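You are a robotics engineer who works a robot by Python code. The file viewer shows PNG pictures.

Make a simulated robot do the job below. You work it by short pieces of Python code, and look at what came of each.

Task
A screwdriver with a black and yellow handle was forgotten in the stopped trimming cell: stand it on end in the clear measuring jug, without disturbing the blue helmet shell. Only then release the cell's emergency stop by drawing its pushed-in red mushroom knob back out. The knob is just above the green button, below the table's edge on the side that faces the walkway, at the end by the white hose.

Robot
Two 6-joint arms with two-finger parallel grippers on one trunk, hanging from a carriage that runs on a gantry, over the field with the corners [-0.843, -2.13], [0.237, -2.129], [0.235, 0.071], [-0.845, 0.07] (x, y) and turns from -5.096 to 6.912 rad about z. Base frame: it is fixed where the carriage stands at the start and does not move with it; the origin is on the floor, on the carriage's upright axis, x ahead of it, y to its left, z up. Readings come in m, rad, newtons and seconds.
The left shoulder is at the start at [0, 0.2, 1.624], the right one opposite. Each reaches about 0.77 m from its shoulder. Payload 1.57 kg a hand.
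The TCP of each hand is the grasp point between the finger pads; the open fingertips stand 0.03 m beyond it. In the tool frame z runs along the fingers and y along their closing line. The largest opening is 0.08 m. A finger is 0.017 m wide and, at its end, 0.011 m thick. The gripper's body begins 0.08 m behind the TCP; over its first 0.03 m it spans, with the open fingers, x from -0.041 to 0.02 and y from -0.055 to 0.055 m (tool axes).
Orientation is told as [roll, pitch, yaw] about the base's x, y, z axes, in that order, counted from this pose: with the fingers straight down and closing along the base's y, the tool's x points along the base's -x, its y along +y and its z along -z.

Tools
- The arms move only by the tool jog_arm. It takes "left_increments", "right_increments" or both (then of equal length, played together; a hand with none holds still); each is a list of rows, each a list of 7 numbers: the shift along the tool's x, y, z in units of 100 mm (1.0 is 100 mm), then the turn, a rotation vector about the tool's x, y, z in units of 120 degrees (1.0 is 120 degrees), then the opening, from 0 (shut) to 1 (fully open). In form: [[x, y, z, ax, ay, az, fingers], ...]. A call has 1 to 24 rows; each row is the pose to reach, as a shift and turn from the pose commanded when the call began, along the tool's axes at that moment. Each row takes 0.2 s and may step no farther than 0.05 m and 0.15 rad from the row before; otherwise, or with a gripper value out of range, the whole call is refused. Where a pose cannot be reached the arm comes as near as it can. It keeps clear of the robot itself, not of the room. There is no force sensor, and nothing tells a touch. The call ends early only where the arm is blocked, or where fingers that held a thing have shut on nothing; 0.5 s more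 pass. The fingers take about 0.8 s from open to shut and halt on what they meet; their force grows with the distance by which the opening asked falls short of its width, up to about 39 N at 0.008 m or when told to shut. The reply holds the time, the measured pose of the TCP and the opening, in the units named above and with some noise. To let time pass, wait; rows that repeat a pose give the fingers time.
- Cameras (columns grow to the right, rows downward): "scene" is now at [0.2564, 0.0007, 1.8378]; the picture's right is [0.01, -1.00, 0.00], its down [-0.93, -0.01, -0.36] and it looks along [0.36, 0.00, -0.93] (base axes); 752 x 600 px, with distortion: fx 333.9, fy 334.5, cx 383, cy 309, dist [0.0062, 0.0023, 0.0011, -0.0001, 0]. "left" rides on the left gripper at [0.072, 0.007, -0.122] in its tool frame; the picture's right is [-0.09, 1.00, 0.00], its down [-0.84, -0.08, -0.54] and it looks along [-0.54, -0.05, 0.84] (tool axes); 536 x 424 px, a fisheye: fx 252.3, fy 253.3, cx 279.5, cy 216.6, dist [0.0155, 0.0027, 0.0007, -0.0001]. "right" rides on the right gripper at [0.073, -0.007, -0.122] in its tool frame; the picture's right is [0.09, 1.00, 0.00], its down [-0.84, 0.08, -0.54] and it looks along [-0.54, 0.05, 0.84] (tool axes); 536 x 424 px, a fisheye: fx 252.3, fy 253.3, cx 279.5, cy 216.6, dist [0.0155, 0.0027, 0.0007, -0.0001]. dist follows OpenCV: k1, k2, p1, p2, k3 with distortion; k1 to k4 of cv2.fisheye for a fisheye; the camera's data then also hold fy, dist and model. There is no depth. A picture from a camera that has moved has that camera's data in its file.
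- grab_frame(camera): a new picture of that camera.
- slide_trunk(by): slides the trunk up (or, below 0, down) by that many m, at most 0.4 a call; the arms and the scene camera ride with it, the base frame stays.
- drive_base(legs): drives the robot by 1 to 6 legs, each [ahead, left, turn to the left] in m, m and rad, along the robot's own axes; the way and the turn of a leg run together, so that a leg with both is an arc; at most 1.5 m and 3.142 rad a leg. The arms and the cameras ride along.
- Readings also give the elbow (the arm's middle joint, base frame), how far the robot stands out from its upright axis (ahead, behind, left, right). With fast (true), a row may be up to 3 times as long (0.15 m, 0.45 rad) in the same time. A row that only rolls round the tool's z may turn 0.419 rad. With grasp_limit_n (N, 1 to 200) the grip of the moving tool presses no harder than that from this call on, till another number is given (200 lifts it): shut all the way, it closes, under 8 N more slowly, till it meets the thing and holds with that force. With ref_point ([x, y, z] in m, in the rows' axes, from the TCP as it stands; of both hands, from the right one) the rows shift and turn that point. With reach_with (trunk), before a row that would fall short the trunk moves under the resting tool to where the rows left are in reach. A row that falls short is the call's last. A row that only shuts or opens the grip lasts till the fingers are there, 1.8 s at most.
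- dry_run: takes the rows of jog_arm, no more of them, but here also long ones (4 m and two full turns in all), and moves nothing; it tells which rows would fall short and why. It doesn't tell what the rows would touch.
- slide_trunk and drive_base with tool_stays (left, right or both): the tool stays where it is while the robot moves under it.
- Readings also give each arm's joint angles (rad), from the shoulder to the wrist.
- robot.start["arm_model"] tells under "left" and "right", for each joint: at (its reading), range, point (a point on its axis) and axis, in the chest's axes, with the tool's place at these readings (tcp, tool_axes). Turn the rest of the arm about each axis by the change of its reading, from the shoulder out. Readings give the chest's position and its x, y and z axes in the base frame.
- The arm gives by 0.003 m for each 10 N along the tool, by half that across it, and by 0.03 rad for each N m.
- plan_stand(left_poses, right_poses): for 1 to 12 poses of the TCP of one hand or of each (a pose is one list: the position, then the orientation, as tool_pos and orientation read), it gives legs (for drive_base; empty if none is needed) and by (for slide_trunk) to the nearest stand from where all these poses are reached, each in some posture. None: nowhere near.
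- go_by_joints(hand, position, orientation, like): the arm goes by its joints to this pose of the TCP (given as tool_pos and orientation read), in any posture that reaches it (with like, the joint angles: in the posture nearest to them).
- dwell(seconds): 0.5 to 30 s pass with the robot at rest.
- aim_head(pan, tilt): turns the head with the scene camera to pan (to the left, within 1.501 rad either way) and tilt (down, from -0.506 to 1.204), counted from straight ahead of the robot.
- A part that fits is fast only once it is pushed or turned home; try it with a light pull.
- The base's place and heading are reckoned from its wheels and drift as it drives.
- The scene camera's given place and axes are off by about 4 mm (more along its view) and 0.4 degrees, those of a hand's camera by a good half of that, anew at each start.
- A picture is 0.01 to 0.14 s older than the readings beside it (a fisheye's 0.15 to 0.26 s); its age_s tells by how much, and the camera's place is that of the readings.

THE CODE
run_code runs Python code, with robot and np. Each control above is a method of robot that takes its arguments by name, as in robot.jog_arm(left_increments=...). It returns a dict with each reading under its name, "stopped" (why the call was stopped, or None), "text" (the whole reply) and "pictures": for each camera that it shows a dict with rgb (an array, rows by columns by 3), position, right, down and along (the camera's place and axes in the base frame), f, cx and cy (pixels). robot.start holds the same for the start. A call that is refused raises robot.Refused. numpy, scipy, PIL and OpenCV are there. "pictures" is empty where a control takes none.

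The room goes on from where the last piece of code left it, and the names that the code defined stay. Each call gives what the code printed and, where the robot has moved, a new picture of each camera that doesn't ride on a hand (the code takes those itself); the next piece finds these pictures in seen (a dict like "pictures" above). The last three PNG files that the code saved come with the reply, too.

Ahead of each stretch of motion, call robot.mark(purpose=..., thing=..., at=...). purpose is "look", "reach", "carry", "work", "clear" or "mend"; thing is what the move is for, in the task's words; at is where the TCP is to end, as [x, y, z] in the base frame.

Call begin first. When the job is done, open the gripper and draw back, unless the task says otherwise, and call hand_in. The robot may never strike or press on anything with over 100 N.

Request:
begin()

```text
The code runs in /workdir/runs/start0.
time: 0.0
left_tool_pos: [0.2285, 0.1999, 0.999]
left_orientation: [0.0, -0.5, -0.001]
left_gripper_width: 0.08
left_joint angles: [0.0, -0.363, 0.0, 1.485, 0.0, -0.623, 0.0]
left_elbow: [-0.0785, 0.2, 1.3294]
right_tool_pos: [0.3336, -0.0483, 0.9995]
right_orientation: [0.001, -0.001, -0.001]
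right_gripper_width: 0.0801
right_joint angles: [-0.428, 0.572, 0.0, 0.387, 0.0, -0.96, 0.428]
right_elbow: [0.175, -0.121, 1.3862]
trunk travel left (down, up): [-0.623, 0.013]
robot x, y, heading: [0.004, -0.0032, 0.002]
stands out: [0.381, 0.136, 0.263, 0.283]
chest position: [-0.0009, -0.0, 1.6243]
chest axes: [[1.0, 0.0, 0.0], [0.0, 1.0, 0.0], [0.0, 0.0, 1.0]]
head pan, tilt: [0.014, 1.201]
at 0 s; pictures: scene
```

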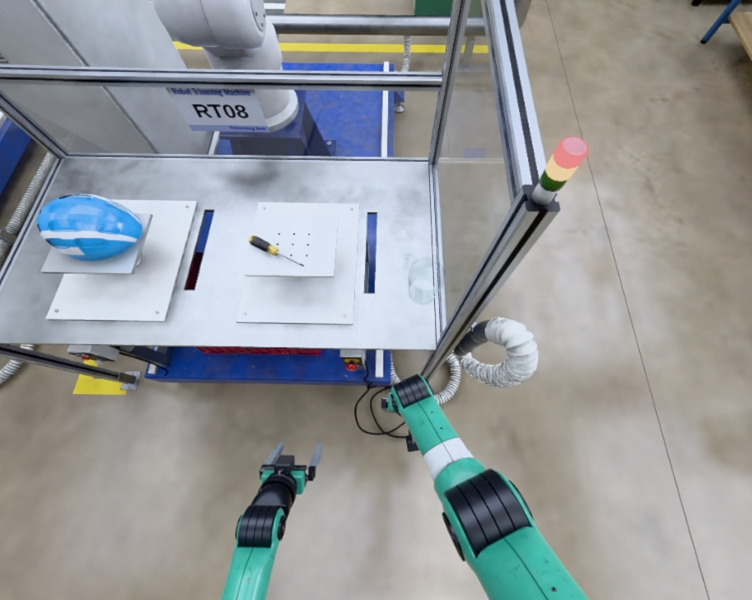

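```python
import json, pprint
from PIL import Image
s=robot.start
for k,v in s.items():
    if k not in('pictures',): print(k, v)
print({k:v for k,v in s['pictures']['scene'].items() if k!='rgb'})
P={}
for c in ['scene','left','right']:
    r=robot.grab_frame(camera=c)
    p=r['pictures'][c]; P[c]=p
    print({k:v for k,v in p.items() if k!='rgb'})
    im=Image.fromarray(p['rgb']); im=im.resize((im.width*2,im.height*2),Image.LANCZOS); im.save(f'{c}0.png')
```

```text
stopped None
text time: 0.0
left_tool_pos: [0.2285, 0.1999, 0.999]
left_orientation: [0.0, -0.5, -0.001]
left_gripper_width: 0.08
left_joint angles: [0.0, -0.363, 0.0, 1.485, 0.0, -0.623, 0.0]
left_elbow: [-0.0785, 0.2, 1.3294]
right_tool_pos: [0.3336, -0.0483, 0.9995]
right_orientation: [0.001, -0.001, -0.001]
right_gripper_width: 0.0801
right_joint angles: [-0.428, 0.572, 0.0, 0.387, 0.0, -0.96, 0.428]
right_elbow: [0.175, -0.121, 1.3862]
trunk travel left (down, up): [-0.623, 0.013]
robot x, y, heading: [0.004, -0.0032, 0.002]
stands out: [0.381, 0.136, 0.263, 0.283]
chest position: [-0.0009, -0.0, 1.6243]
chest axes: [[1.0, 0.0, 0.0], [0.0, 1.0, 0.0], [0.0, 0.0, 1.0]]
head pan, tilt: [0.014, 1.201]
time 0.0
left_tool_pos [0.2285, 0.1999, 0.999]
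left_orientation [0.0, -0.5, -0.001]
left_gripper_width 0.08
left_joint angles [0.0, -0.363, 0.0, 1.485, 0.0, -0.623, 0.0]
left_elbow [-0.0785, 0.2, 1.3294]
right_tool_pos [0.3336, -0.0483, 0.9995]
right_orientation [0.001, -0.001, -0.001]
right_gripper_width 0.0801
right_joint angles [-0.428, 0.572, 0.0, 0.387, 0.0, -0.96, 0.428]
right_elbow [0.175, -0.121, 1.3862]
trunk travel left (down, up) [-0.623, 0.013]
robot x, y, heading [0.004, -0.0032, 0.002]
stands out [0.381, 0.136, 0.263, 0.283]
chest position [-0.0009, -0.0, 1.6243]
chest axes [[1.0, 0.0, 0.0], [0.0, 1.0, 0.0], [0.0, 0.0, 1.0]]
head pan, tilt [0.014, 1.201]
arm_model {'left': {'at': [-0.00017, -0.36268, 0.0, 1.48597, 0.0007, -0.62308, -0.00035], 'range': [[-1.8675, 1.8675], [-1.15192, 2.16421], [0.0, 0.0], [0.03491, 2.56563], [-2.86234, 2.86234], [-0.95993, 2.00713], [-3.00197, 3.00197]], 'point': [[0.0, 0.1996, 0.0952], [0.0, 0.1996, 0.0], [-0.0322, 0.1996, -0.0849], [-0.0762, 0.1996, -0.295], [-0.0229, 0.1996, -0.3577], [0.1213, 0.1995, -0.4269], [0.1548, 0.1995, -0.4883]], 'axis': [[0.0, 0.0, 1.0], [-0.0002, -1.0, 0.0], [0.0, 0.0, 0.0], [-0.0002, -1.0, 0.0], [-0.9015, 0.0002, 0.4328], [0.0001, -1.0, 0.0007], [-0.4796, 0.0006, 0.8775]], 'slides': [False, False, False, False, False, False, False], 'tcp': [0.2292, 0.1994, -0.6243], 'tool_axes': [[-0.8775, 0.0, -0.4796], [0.0003, 1.0, -0.0005], [0.4796, -0.0006, -0.8775]]}, 'right': {'at': [-0.42691, 0.57194, 0.0, 0.38799, 0.0, -0.95993, 0.42691], 'range': [[-1.8675, 1.8675], [-1.15192, 2.16421], [0.0, 0.0], [0.03491, 2.56563], [-2.86234, 2.86234], [-0.95993, 2.00713], [-3.00197, 3.00197]], 'point': [[0.0, -0.1996, 0.0952], [0.0, -0.1996, 0.0], [0.0448, -0.1792, -0.0764], [0.1748, -0.12, -0.2366], [0.2135, -0.1025, -0.3071], [0.3327, -0.0482, -0.3988], [0.3327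, -0.0482, -0.4688]], 'axis': [[0.0, 0.0, -1.0], [0.4141, -0.9102, 0.0], [0.0, 0.0, 0.0], [0.4141, -0.9102, 0.0], [0.7457, 0.3392, -0.5735], [0.4141, -0.9102, 0.0], [0.0001, 0.0, -1.0]], 'slides': [False, False, False, False, False, False, False], 'tcp': [0.3327, -0.0482, -0.6238], 'tool_axes': [[-1.0, -0.0001, -0.0001], [-0.0001, 1.0, 0.0], [0.0001, 0.0, -1.0]]}}
{'position': array([2.5640e-01, 7.0000e-04, 1.8378e+00]), 'right': array([ 0.0132, -0.9999,  0.    ]), 'down': array([-0.932 , -0.0123, -0.3624]), 'along': array([ 0.3623,  0.0048, -0.932 ]), 'f': 333.9, 'cx': 383.0, 'cy': 309.0, 'fy': 334.5, 'dist': array([ 0.0062,  0.0023,  0.0011, -0.0001,  0.    ]), 'model': 'radial', 'age_s': 0.036}
{'position': array([2.5640e-01, 7.0000e-04, 1.8378e+00]), 'right': array([ 0.0132, -0.9999,  0.    ]), 'down': array([-0.932 , -0.0123, -0.3624]), 'along': array([ 0.3623,  0.0048, -0.932 ]), 'f': 333.9, 'cx': 383.0, 'cy': 309.0, 'fy': 334.5, 'dist': array([ 0.0062,  0.0023,  0.0011, -0.0001,  0.    ]), 'model': 'radial', 'age_s': 0.036}
{'position': array([0.1072, 0.2057, 1.0701]), 'right': array([0.0805, 0.9957, 0.0455]), 'down': array([ 0.4741, -0.0784,  0.877 ]), 'along': array([ 0.8767, -0.049 , -0.4785]), 'f': 252.3, 'cx': 279.5, 'cy': 216.6, 'fy': 253.3, 'dist': array([ 0.0155,  0.0027,  0.0007, -0.0001]), 'model': 'fisheye', 'age_s': 0.222}
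{'position': array([ 0.261 , -0.0558,  1.1214]), 'right': array([-0.0923,  0.9957, -0.0011]), 'down': array([0.8373, 0.0782, 0.5413]), 'along': array([ 0.5391,  0.049 , -0.8408]), 'f': 252.3, 'cx': 279.5, 'cy': 216.6, 'fy': 253.3, 'dist': array([ 0.0155,  0.0027,  0.0007, -0.0001]), 'model': 'fisheye', 'age_s': 0.237}
at 0 s; pictures: scene0.png, left0.png, right0.png
```

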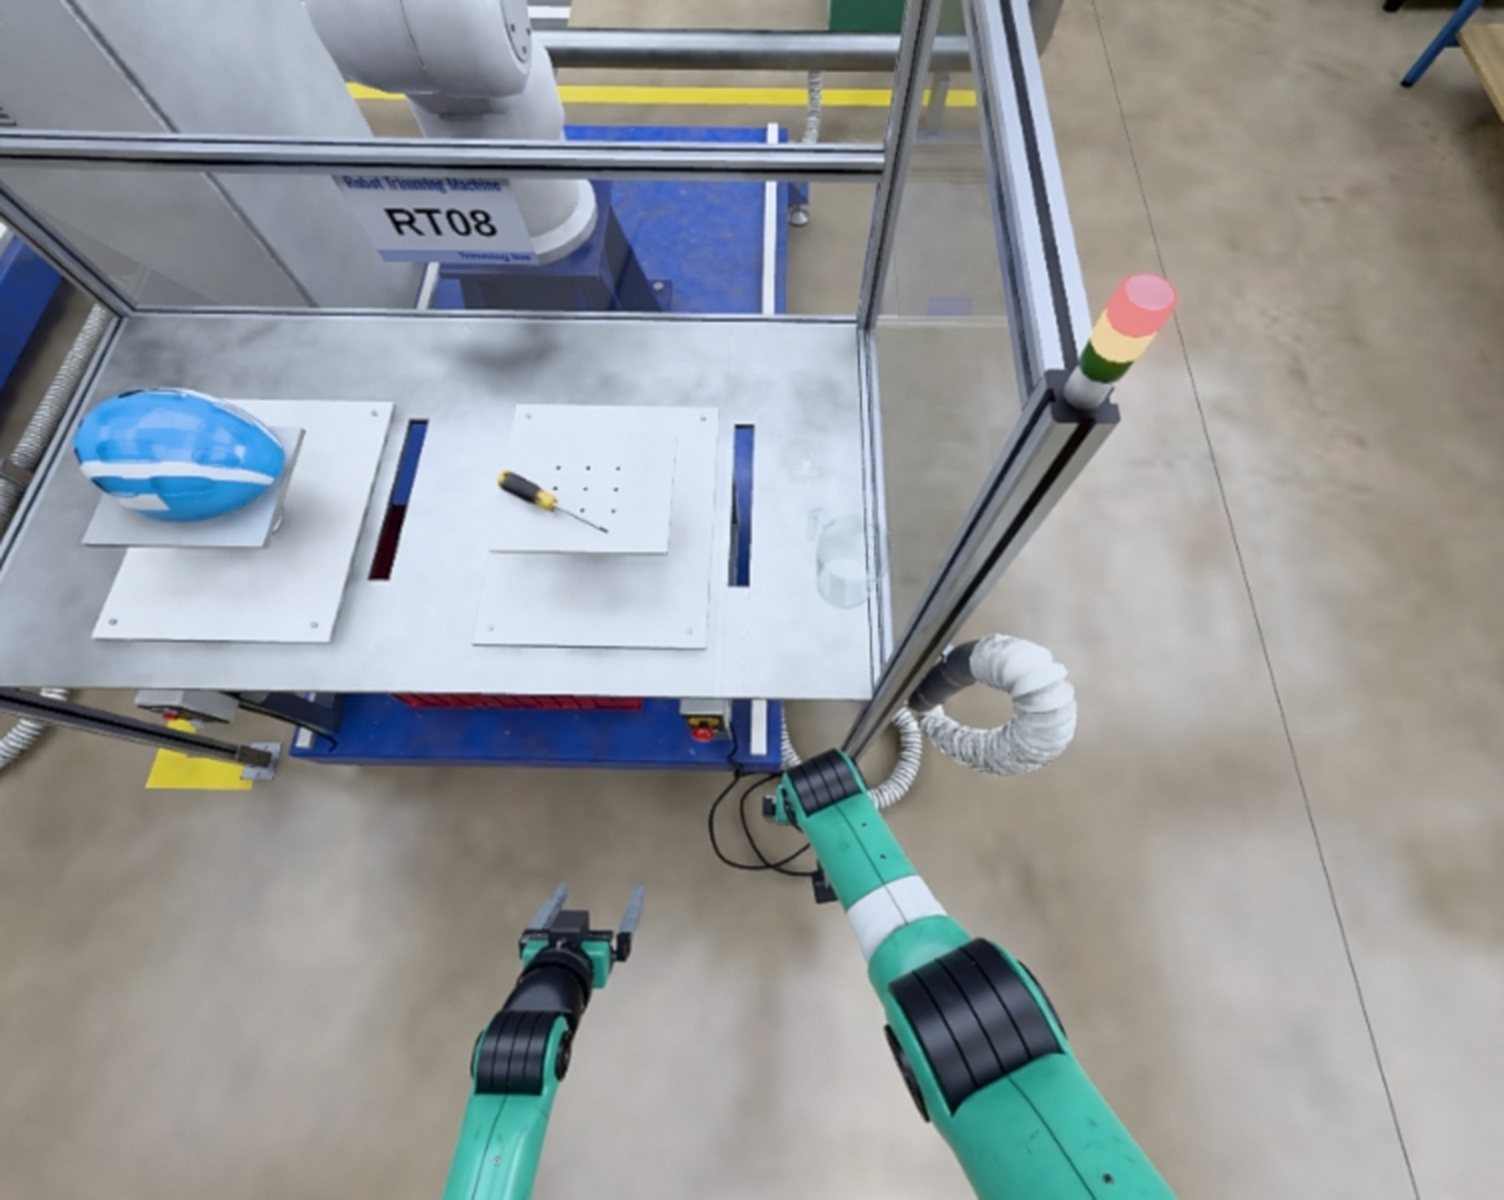

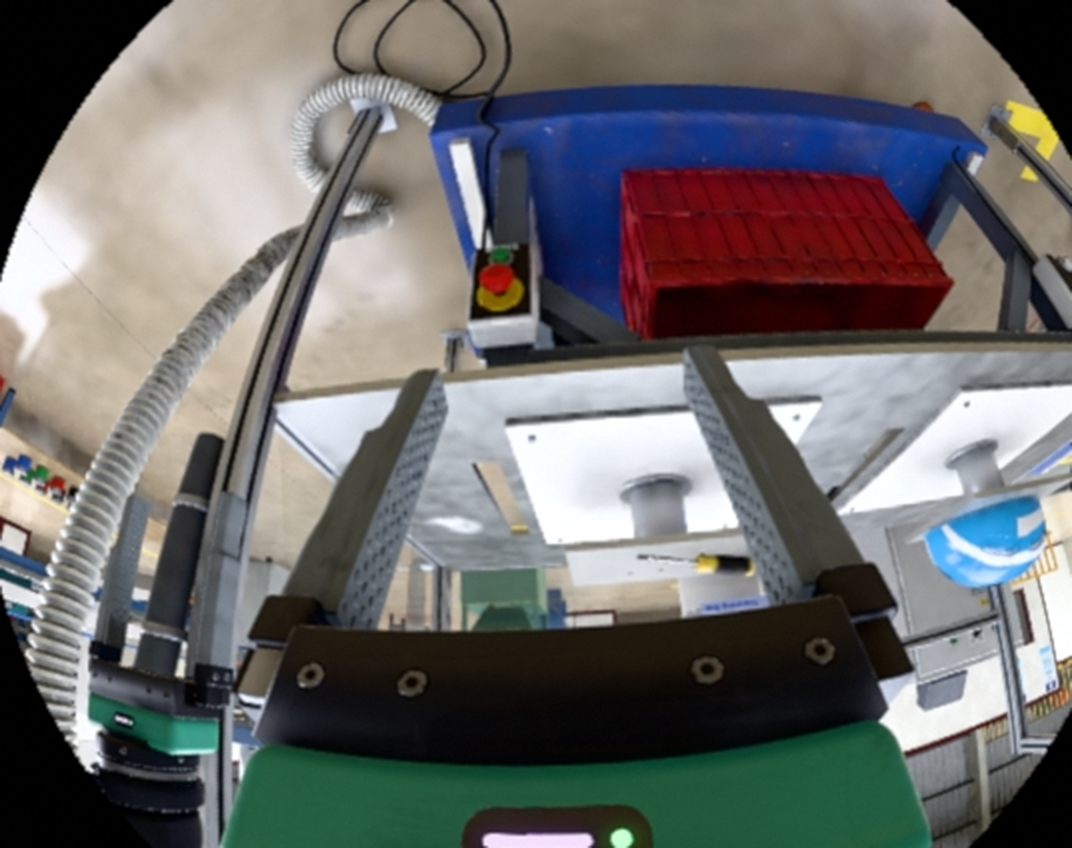

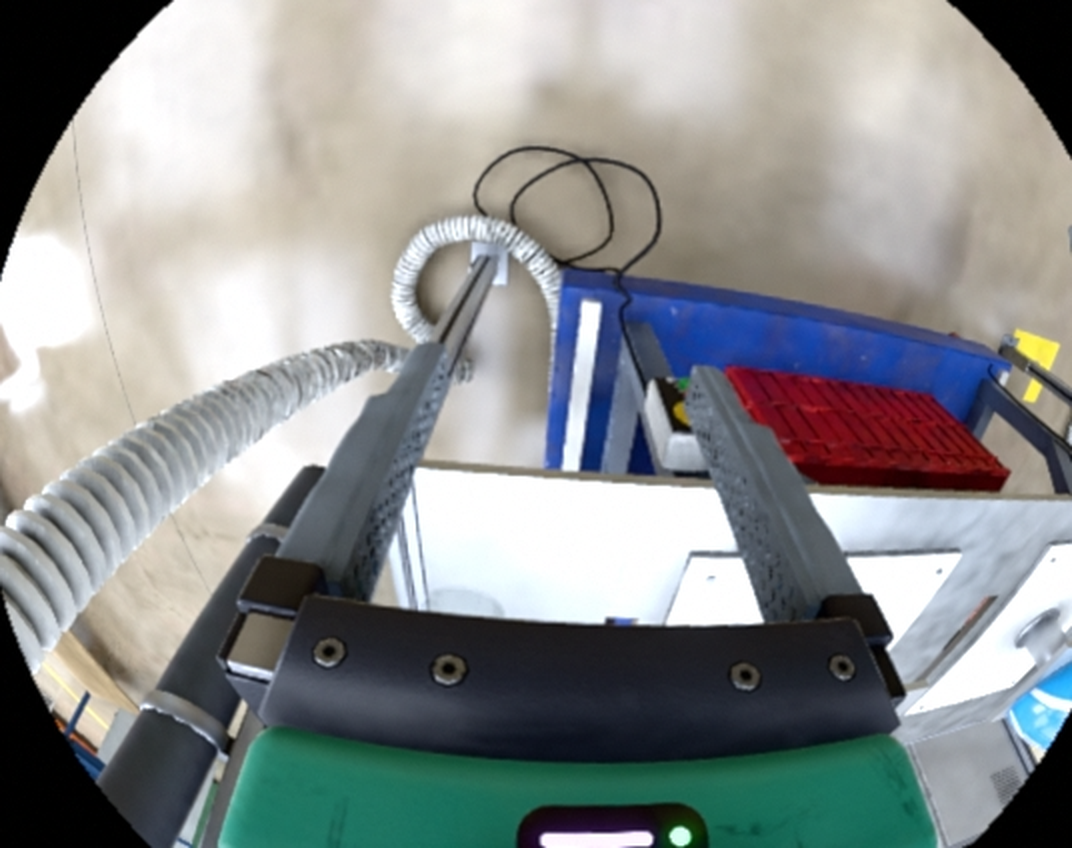

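```python
import cv2
from PIL import ImageDraw
from scipy.spatial.transform import Rotation as Rot
def K(p): return np.array([[p['f'],0,p['cx']],[0,p['fy'],p['cy']],[0,0,1.]])
def Rc(p):
    M=np.array([p['right'],p['down'],p['along']]).T
    u,_,vt=np.linalg.svd(M); return u@vt
def ray(p,uv):
    a=np.array(uv,float).reshape(1,1,2)
    if p['model']=='fisheye':
        xd=np.array([(uv[0]-p['cx'])/p['f'],(uv[1]-p['cy'])/p['fy']]); td=np.linalg.norm(xd); t=td;k=p['dist']
        for i in range(30): t=td/(1+k[0]*t**2+k[1]*t**4+k[2]*t**6+k[3]*t**8)
        d=np.r_[xd/max(td,1e-9)*np.sin(t),np.cos(t)]
    else:
        n=cv2.undistortPoints(a,K(p),np.array(p['dist']))[0,0]; d=np.r_[n,1]
    d=Rc(p)@d
    return np.array(p['position']),d/np.linalg.norm(d)
def proj(p,X):
    c=Rc(p).T@(np.array(X,float)-p['position'])
    if p['model']=='fisheye':
        r=np.hypot(c[0],c[1]); t=np.arctan2(r,c[2]);k=p['dist']
        td=t*(1+k[0]*t**2+k[1]*t**4+k[2]*t**6+k[3]*t**8)
        return np.array([p['cx']+p['f']*td*c[0]/r,p['cy']+p['fy']*td*c[1]/r])
    return cv2.projectPoints(c.reshape(1,3),np.zeros(3),np.zeros(3),K(p),np.array(p['dist']))[0][0,0]
def tri(*obs):
    A=np.zeros((3,3));b=np.zeros(3)
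    for p,uv in obs:
        o,d=ray(p,uv);M=np.eye(3)-np.outer(d,d);A+=M;b+=M@o
    X=np.linalg.solve(A,b)
    return X.round(4),[ (proj(p,X)-uv).round(1) for p,uv in obs]
def onz(p,uv,z,ax=2):
    o,d=ray(p,uv);return (o+d*(z-o[ax])/d[ax]).round(4)
def crop(p,box,sc,name,pts=None,gain=None,step=10):
    a=p['rgb'] if isinstance(p,dict) else p
    x0,y0,x1,y1=box
    a=a[y0:y1,x0:x1].astype(np.float32)
    if gain:
        lo,hi=np.percentile(a,gain); a=(a-lo)/(hi-lo)*255
    a=cv2.resize(a,None,fx=sc,fy=sc,interpolation=cv2.INTER_CUBIC)
    im=Image.fromarray(a.clip(0,255).astype(np.uint8));d=ImageDraw.Draw(im)
    for x in range((x0//step+1)*step,x1,step):
        X=(x-x0+.5)*sc; d.line([X,0,X,8],fill=(255,0,255)); d.text((X+2,8),str(x),fill=(255,0,255))
    for y in range((y0//step+1)*step,y1,step):
        Y=(y-y0+.5)*sc; d.line([0,Y,8,Y],fill=(255,0,255)); d.text((10,Y-5),str(y),fill=(255,0,255))
    if pts is not None:
        for q in pts:
            X,Y=(q[0]-x0+.5)*sc,(q[1]-y0+.5)*sc; d.ellipse([X-1.5,Y-1.5,X+1.5,Y+1.5],fill=(255,0,0))
    im.save(name)
def avg(c,n=6):
    ps=[robot.grab_frame(camera=c)['pictures'][c] for i in range(n)]
    p=dict(ps[-1]); p['rgb']=np.mean([q['rgb'].astype(np.float32) for q in ps],0)
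    for k in ['position','right','down','along']: p[k]=np.mean([q[k] for q in ps],0)
    return p
S0=avg('scene');L0=avg('left');R0=avg('right')
crop(S0,(230,190,380,335),7,'a.png')
crop(S0,(385,215,465,325),9,'b.png',gain=(8,99.8))
crop(L0,(190,105,420,310),5,'c.png')
print(robot.grab_frame(camera='scene')['text'])
```

```text
taken
at 0 s; pictures: a.png, b.png, c.png
```

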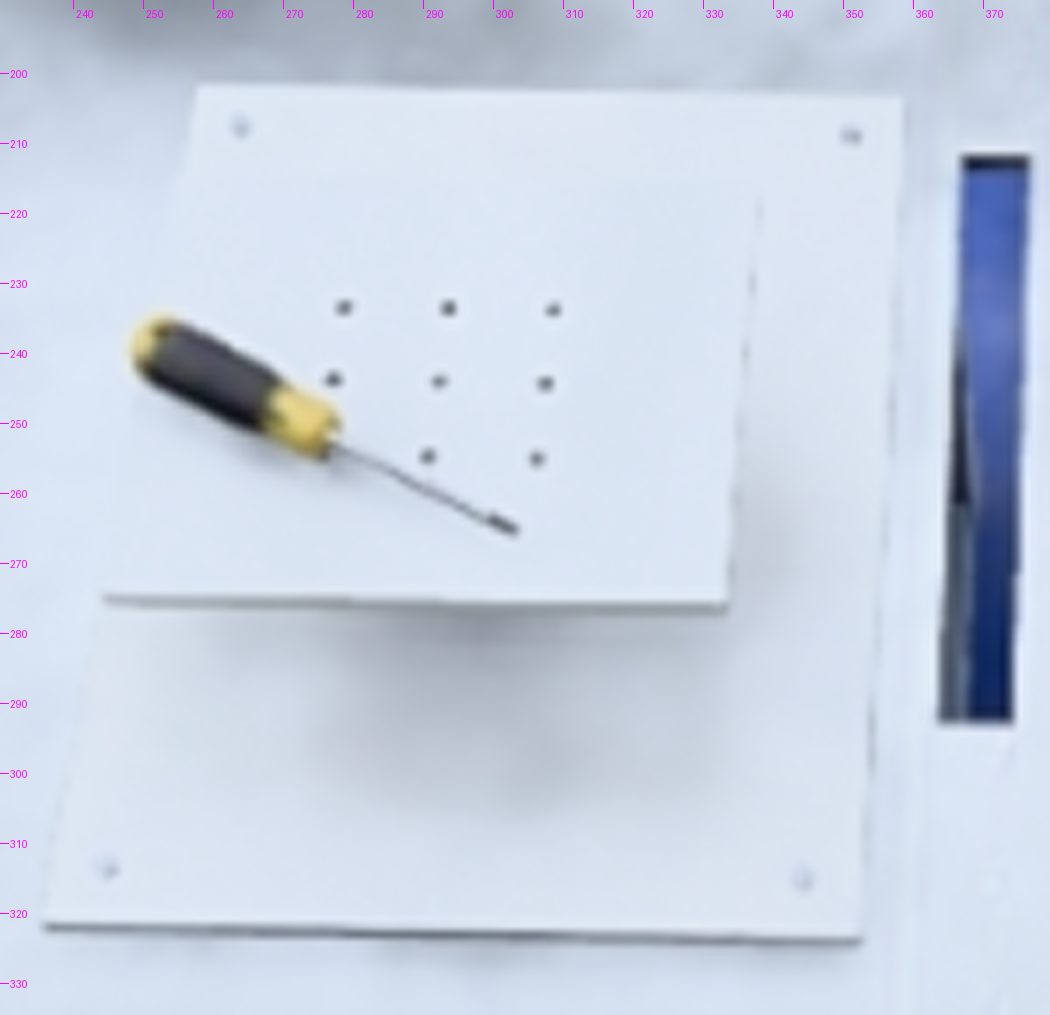

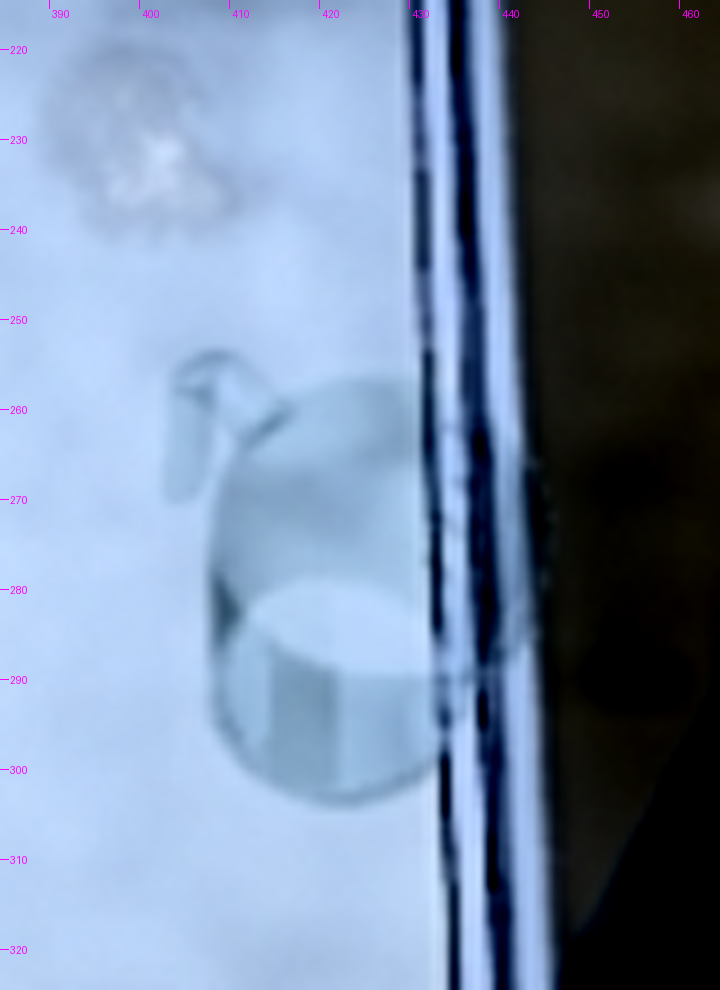

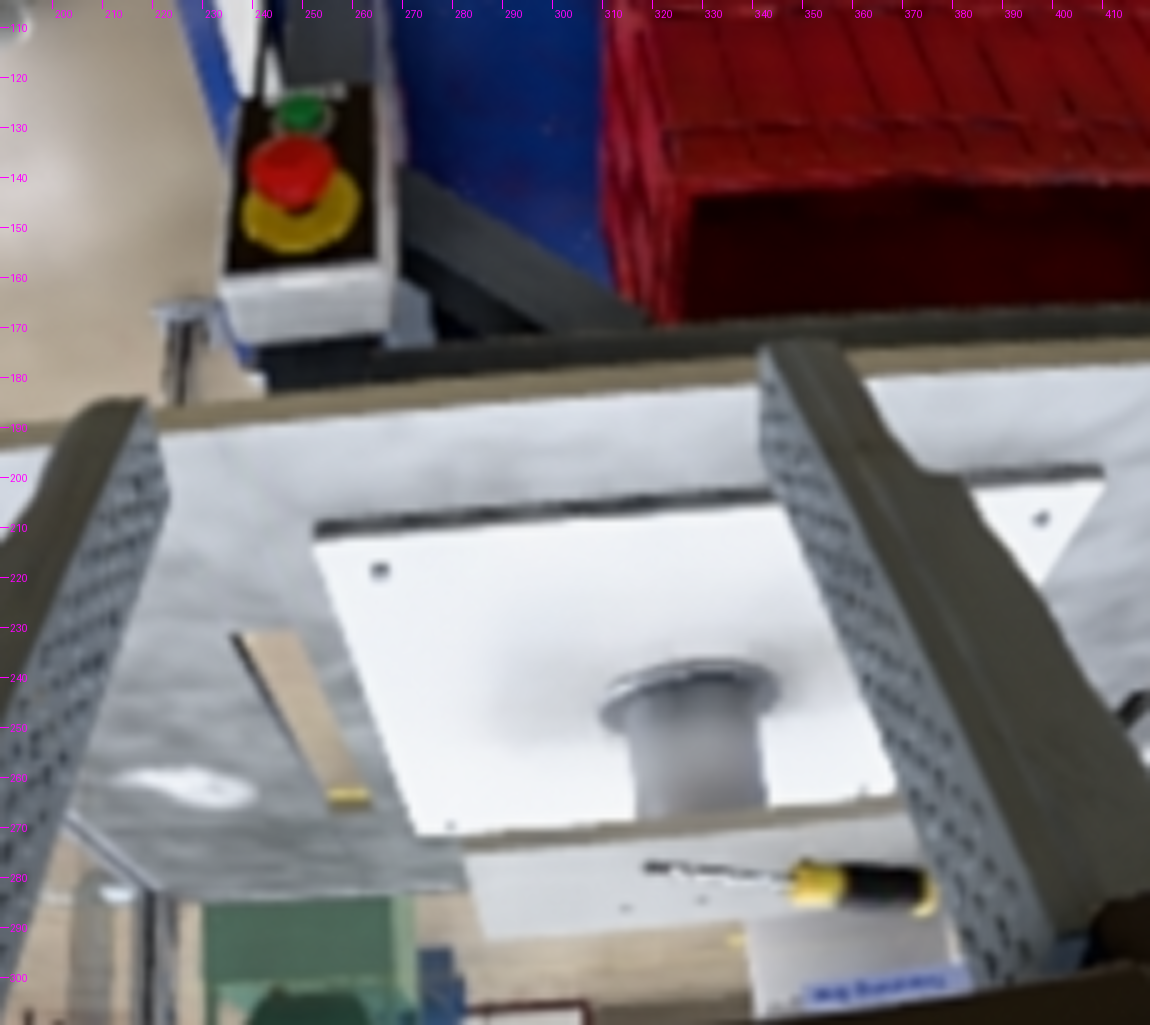

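```python
print('tip',tri((S0,(303.5,265.5)),(L0,(318,278))))
print('collar',tri((S0,(276.5,252.7)),(L0,(348,280.7))))
print('y/b',tri((S0,(268.5,247.8)),(L0,(358.3,281.3))))
print('end',tri((S0,(249,237.5)),(L0,(377,283))))
print('upper plate corner',tri((S0,(333.3,275.5)),(L0,(282,275.5))))
print('screw fr',tri((S0,(344.3,315.1)),(L0,(265.5,218.6)),(R0,(355,288.3))))
print('screw fl',tri((S0,(245,313.6)),(L0,(397.8,208.3)),(R0,(470.8,284.5))))
print('table corner',tri((S0,(436,349)),(L0,(138,201)),(R0,(207.5,233.3))))
print('knob',tri((S0,(351.3,367)),(L0,(248,138))))
crop(S0,(325,335,400,390),13,'a.png')
crop(R0,(185,215,375,320),6,'b.png',gain=(40,99.9))
crop(R0,(305,165,375,245),10,'c.png')
```

```text
tip (array([0.7632, 0.2606, 0.9048]), [array([-0.7, -0.1]), array([-0.8, -0.1])])
collar (array([0.8045, 0.349 , 0.911 ]), [array([-0.6, -0. ]), array([-0.6, -0.1])])
y/b (array([0.8216, 0.3798, 0.9116]), [array([-1.6, -0. ]), array([-1.6, -0.2])])
end (array([0.8557, 0.4462, 0.9167]), [array([-1.7,  0.1]), array([-1.6, -0.2])])
upper plate corner (array([0.7331, 0.1663, 0.8983]), [array([-1. , -0.2]), array([-1.2, -0.2])])
screw fr (array([0.6448, 0.1392, 0.7787]), [array([-0.8, -0.1]), array([-0.9, -0.1]), array([-0.2,  0. ])])
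screw fl (array([0.6415, 0.4745, 0.7821]), [array([-1.2,  0.8]), array([-0.6,  0.3]), array([-0.9,  0.4])])
table corner (array([ 0.5412, -0.1652,  0.7579]), [array([-1.9, -1.4]), array([-2. , -0.5]), array([-1. , -0.7])])
knob (array([0.4957, 0.1197, 0.6513]), [array([-0.7, -0.3]), array([-1.2, -0.4])])
at 0 s; pictures: a.png, b.png, c.png
```

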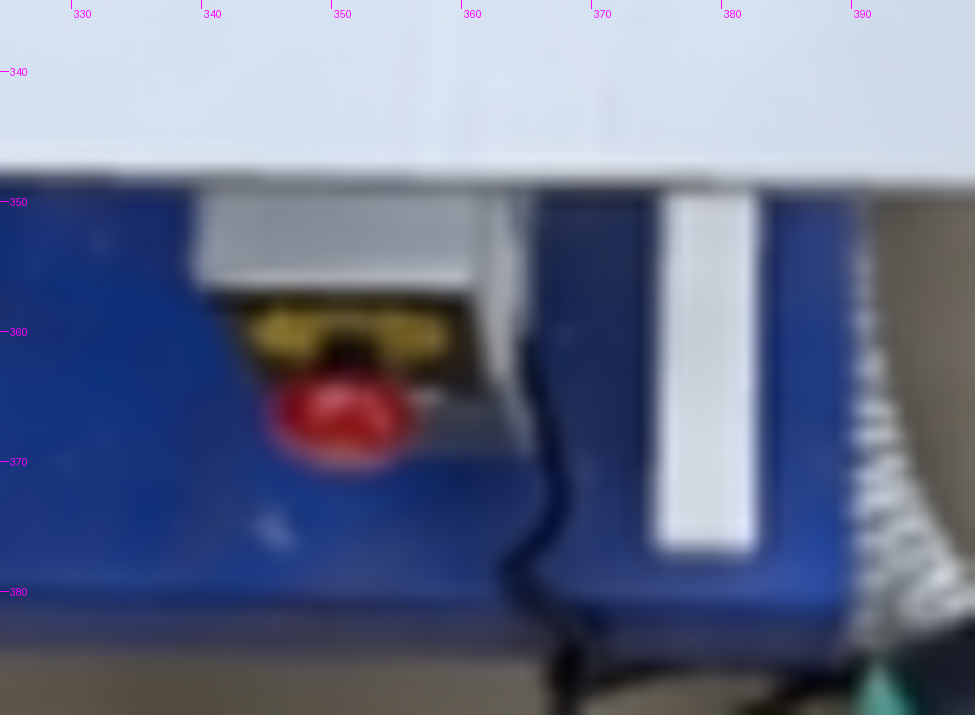

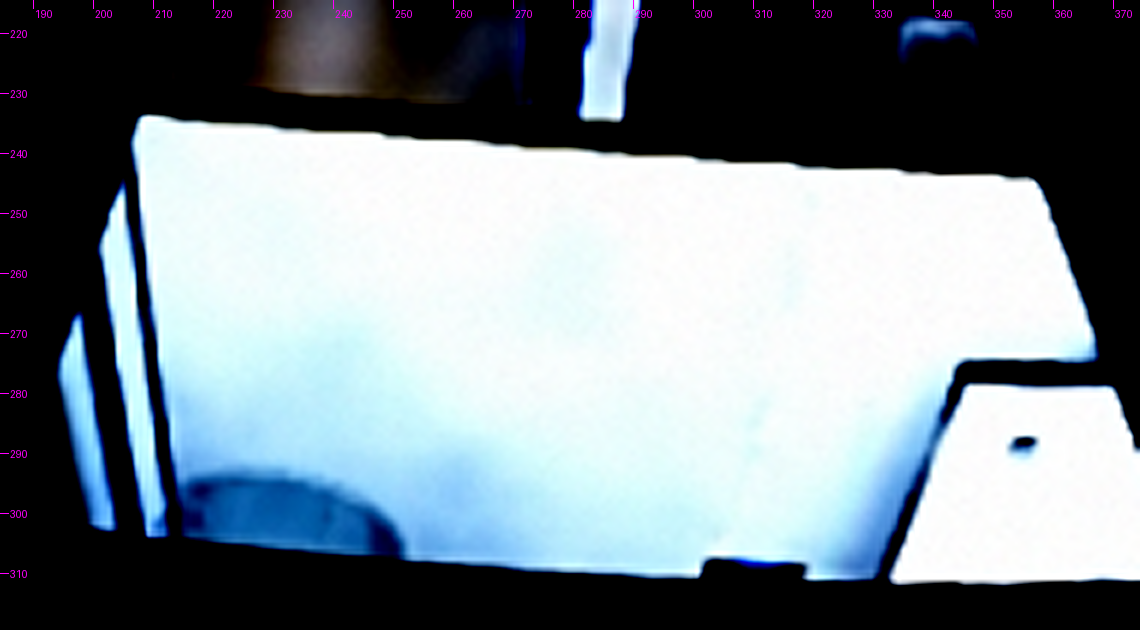

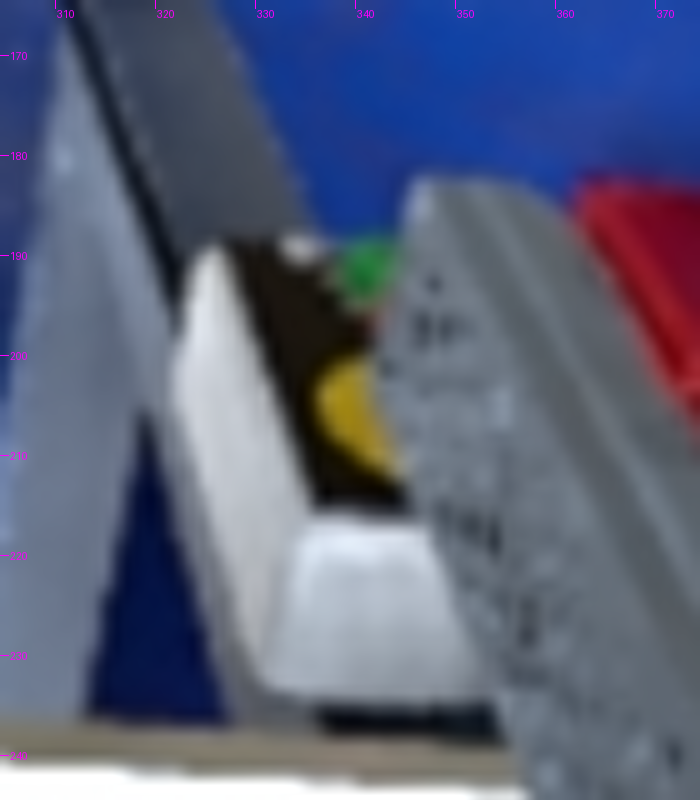

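```python
from scipy.optimize import least_squares
zt=0.765
def circ(p,pts,z):
    X=np.array([onz(p,q,z)[:2] for q in pts])
    r=least_squares(lambda c:np.linalg.norm(X-c[:2],axis=1)-c[2],np.r_[X.mean(0),.05])
    return r.x.round(4),r.fun.round(4)
def cp(box,sc,pts): return [((x/sc)-.5+box[0],(y/sc)-.5+box[1]) for x,y in pts]
bot=cp((385,215),9,[(212,710),(245,772),(340,805),(420,778),(462,715),(340,578),(250,615)])
top=cp((385,215),9,[(210,540),(235,450),(300,398),(385,377),(520,445),(555,530),(530,620),(490,660),(400,676),(300,660),(245,620)])
print(circ(S0,bot,zt))
for z in [.86,.88,.9,.92]: print(z,circ(S0,top,z))
print('R0 jug foot',[onz(R0,q,zt) for q in [(215,295.5),(227,293),(242,296.5),(251,305)]])
print('post foot',tri((L0,(186,57)),(R0,(245,130))))
for z in [0,.765,1.3,1.4,1.45,1.5]: print(z,'post top',onz(S0,(541,203),z),'table lvl',onz(S0,(444,347),z))
print('back',onz(S0,(430,160),zt),onz(S0,(65,157),zt))
for z in [1.0,1.1,1.2,1.3]: print(z,'hose top',onz(S0,(520,345),z),onz(S0,(505,380),z),onz(S0,(482,331),z))
print('plate',[onz(S0,q,.898) for q in [(244,274.5),(333.3,275.5),(338,215.5),(253,214.5)]])
AM=robot.start['arm_model']
def fk(side,q,chest=np.zeros(3),h=0.,full=False):
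    m=AM[side];R=np.eye(3);t=np.zeros(3);pts=[]
    for i in range(7):
        a=np.array(m['axis'][i]);p=np.array(m['point'][i]);pts.append(R@p+t)
        if not a.any(): continue
        Ri=Rot.from_rotvec(a/np.linalg.norm(a)*(q[i]-m['at'][i])).as_matrix()
        t=t+R@(p-Ri@p);R=R@Ri
    H=Rot.from_rotvec([0,0,h]).as_matrix()
    P_=H@(R@np.array(m['tcp'])+t)+chest; Rt=H@R@np.array(m['tool_axes']).T
    if full: return P_,Rt,[H@p+chest for p in pts]
    return P_,Rt
B=np.diag([-1.,1,-1])
def o2R(o): return Rot.from_euler('xyz',o).as_matrix()@B
def R2o(R): return Rot.from_matrix(R@B).as_euler('xyz')
print(fk('left',s['left_joint angles'],np.array(s['chest position'])),o2R(s['left_orientation']))
print(robot.plan_stand(left_poses=[[.835,.405,.915,0,0,1.107]]))
```

```text
(array([ 0.7417, -0.1297,  0.0487]), array([ 0.0008,  0.0014, -0.001 , -0.001 ,  0.0009,  0.001 , -0.002 ]))
0.86 (array([ 0.7643, -0.1372,  0.0623]), array([ 0.0012, -0.0003, -0.0014,  0.0006, -0.0001,  0.0001,  0.0006,
        0.0014, -0.003 , -0.0002,  0.0012]))
0.88 (array([ 0.7539, -0.1344,  0.061 ]), array([ 0.0012, -0.0003, -0.0014,  0.0005, -0.0001,  0.0001,  0.0007,
        0.0014, -0.0031, -0.0002,  0.0012]))
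0.9 (array([ 0.7436, -0.1316,  0.0597]), array([ 0.0012, -0.0002, -0.0014,  0.0006, -0.0002,  0.0001,  0.0006,
        0.0014, -0.003 , -0.0002,  0.0011]))
0.92 (array([ 0.7332, -0.1288,  0.0585]), array([ 0.0011, -0.0002, -0.0013,  0.0005, -0.0001,  0.0001,  0.0006,
        0.0013, -0.0029, -0.0002,  0.0012]))
R0 jug foot [array([ 0.7122, -0.16  ,  0.765 ]), array([ 0.6988, -0.1318,  0.765 ]), array([ 0.7061, -0.0984,  0.765 ]), array([ 0.7348, -0.078 ,  0.765 ])]
post foot (array([ 0.529 , -0.1817,  0.0358]), [array([-0.4, -0.4]), array([0.3, 0.5])])
0 post top [ 1.7491 -1.0423  0.    ] table lvl [ 0.7455 -0.3377  0.    ]
0.765 post top [ 1.1278 -0.6081  0.765 ] table lvl [ 0.5419 -0.1968  0.765 ]
1.3 post top [ 0.6932 -0.3045  1.3   ] table lvl [ 0.3995 -0.0983  1.3   ]
1.4 post top [ 0.612  -0.2478  1.4   ] table lvl [ 0.3729 -0.0799  1.4   ]
1.45 post top [ 0.5714 -0.2194  1.45  ] table lvl [ 0.3596 -0.0707  1.45  ]
1.5 post top [ 0.5308 -0.191   1.5   ] table lvl [ 0.3463 -0.0615  1.5   ]
back [ 1.3414 -0.1809  0.765 ] [1.3326 1.3331 0.765 ]
1.0 hose top [ 0.4874 -0.3499  1.    ] [ 0.3974 -0.3005  1.    ] [ 0.5238 -0.2555  1.    ]
1.1 hose top [ 0.4599 -0.308   1.1   ] [ 0.3806 -0.2645  1.1   ] [ 0.4919 -0.2249  1.1   ]
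1.2 hose top [ 0.4323 -0.2662  1.2   ] [ 0.3638 -0.2286  1.2   ] [ 0.46   -0.1943  1.2   ]
1.3 hose top [ 0.4047 -0.2243  1.3   ] [ 0.3469 -0.1926  1.3   ] [ 0.4281 -0.1638  1.3   ]
plate [array([0.7323, 0.4439, 0.898 ]), array([0.7325, 0.1632, 0.898 ]), array([0.9591, 0.1625, 0.898 ]), array([0.9592, 0.4506, 0.898 ])]
(array([0.22779636, 0.19953086, 0.99963926]), array([[-8.78079698e-01,  1.25785549e-04,  4.78537903e-01],
       [ 6.93273561e-05,  1.00000016e+00, -1.09990565e-04],
       [-4.78537825e-01, -3.69299324e-05, -8.78079856e-01]])) [[-8.77582123e-01  9.99999833e-04  4.79425299e-01]
 [ 8.77582416e-04  9.99999500e-01 -4.79425459e-04]
 [-4.79425539e-01 -2.71050543e-20 -8.77582562e-01]]
{'stopped': None, 'text': 'legs: None\nby: None', 'legs': None, 'by': None, 'pictures': {}}
at 0 s; pictures: scene
```

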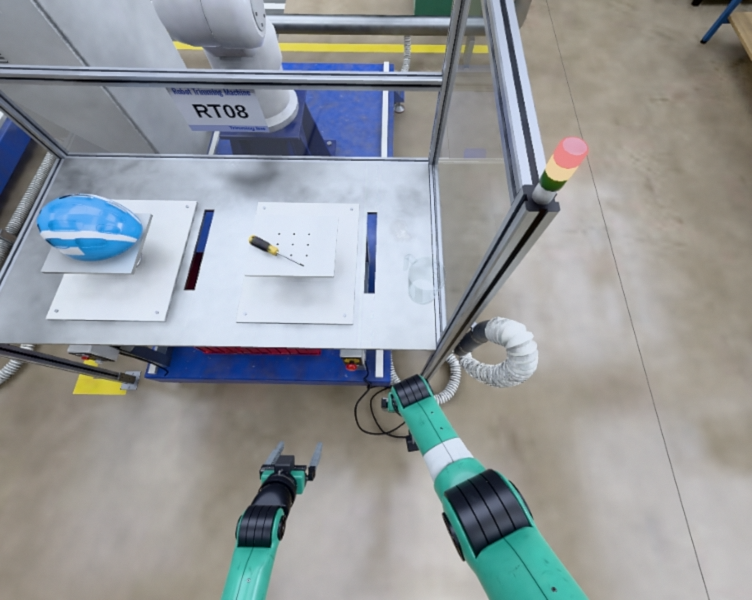

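```python
def ik(side,Pt,Rt,chest,h,q0,mar=0.0):
    m=AM[side];idx=[0,1,3,4,5,6];rg=np.array(m['range'])[idx]
    def f(x):
        q=np.zeros(7);q[idx]=x;P_,R_=fk(side,q,chest,h)
        return np.r_[(P_-Pt),.2*Rot.from_matrix(R_@Rt.T).as_rotvec()]
    x0=np.clip(np.array(q0)[idx],rg[:,0]+mar+1e-3,rg[:,1]-mar-1e-3)
    r=least_squares(f,x0,bounds=(rg[:,0]+mar,rg[:,1]-mar),max_nfev=40)
    q=np.zeros(7);q[idx]=r.x
    return q,np.linalg.norm(r.fun)
# analytic IK
def zero(side):
    P_,R_,pts=fk(side,np.zeros(7),full=True);return P_,R_,pts
for sd in ['left','right']:
    z=zero(sd);print(z[0].round(4),z[1].round(3),np.round(z[2],4))
print(robot.plan_stand(left_poses=[[.835,.405,.915,0,0.3,1.107]])['text'])
print(robot.plan_stand(left_poses=[[.835,.405,.915,0.3,0,1.107]])['text'])
print(robot.plan_stand(left_poses=[[.835,.405,.915,0.,-0.3,1.107]])['text'])
print(robot.plan_stand(right_poses=[[.835,.405,.915,0.,0,1.107]])['text'])
crop(L0,(0,20,220,424),3,'a.png',step=20)
crop(R0,(0,90,260,424),3,'b.png',step=20)
crop(S0,(400,280,560,410),6,'c.png')
```

```text
[-0.      0.1995 -0.7629] [[-1.  0. -0.]
 [ 0.  1. -0.]
 [ 0. -0. -1.]] [[ 0.000e+00  1.996e-01  9.520e-02]
 [ 0.000e+00  1.996e-01  0.000e+00]
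 [ 0.000e+00  1.996e-01 -9.080e-02]
 [ 3.340e-02  1.996e-01 -3.028e-01]
 [-0.000e+00  1.996e-01 -3.780e-01]
 [-0.000e+00  1.995e-01 -5.380e-01]
 [-1.000e-04  1.996e-01 -6.079e-01]]
[ 1.000e-04 -1.996e-01 -7.630e-01] [[-1. -0.  0.]
 [-0.  1. -0.]
 [-0. -0. -1.]] [[ 0.000e+00 -1.996e-01  9.520e-02]
 [ 0.000e+00 -1.996e-01  0.000e+00]
 [ 0.000e+00 -1.996e-01 -9.090e-02]
 [ 3.340e-02 -1.995e-01 -3.029e-01]
 [ 1.000e-04 -1.996e-01 -3.781e-01]
 [ 1.000e-04 -1.996e-01 -5.380e-01]
 [ 1.000e-04 -1.996e-01 -6.080e-01]]
legs: None
by: None
legs: None
by: None
legs: None
by: None
legs: None
by: None
at 0 s; pictures: scene, a.png, b.png, c.png
```

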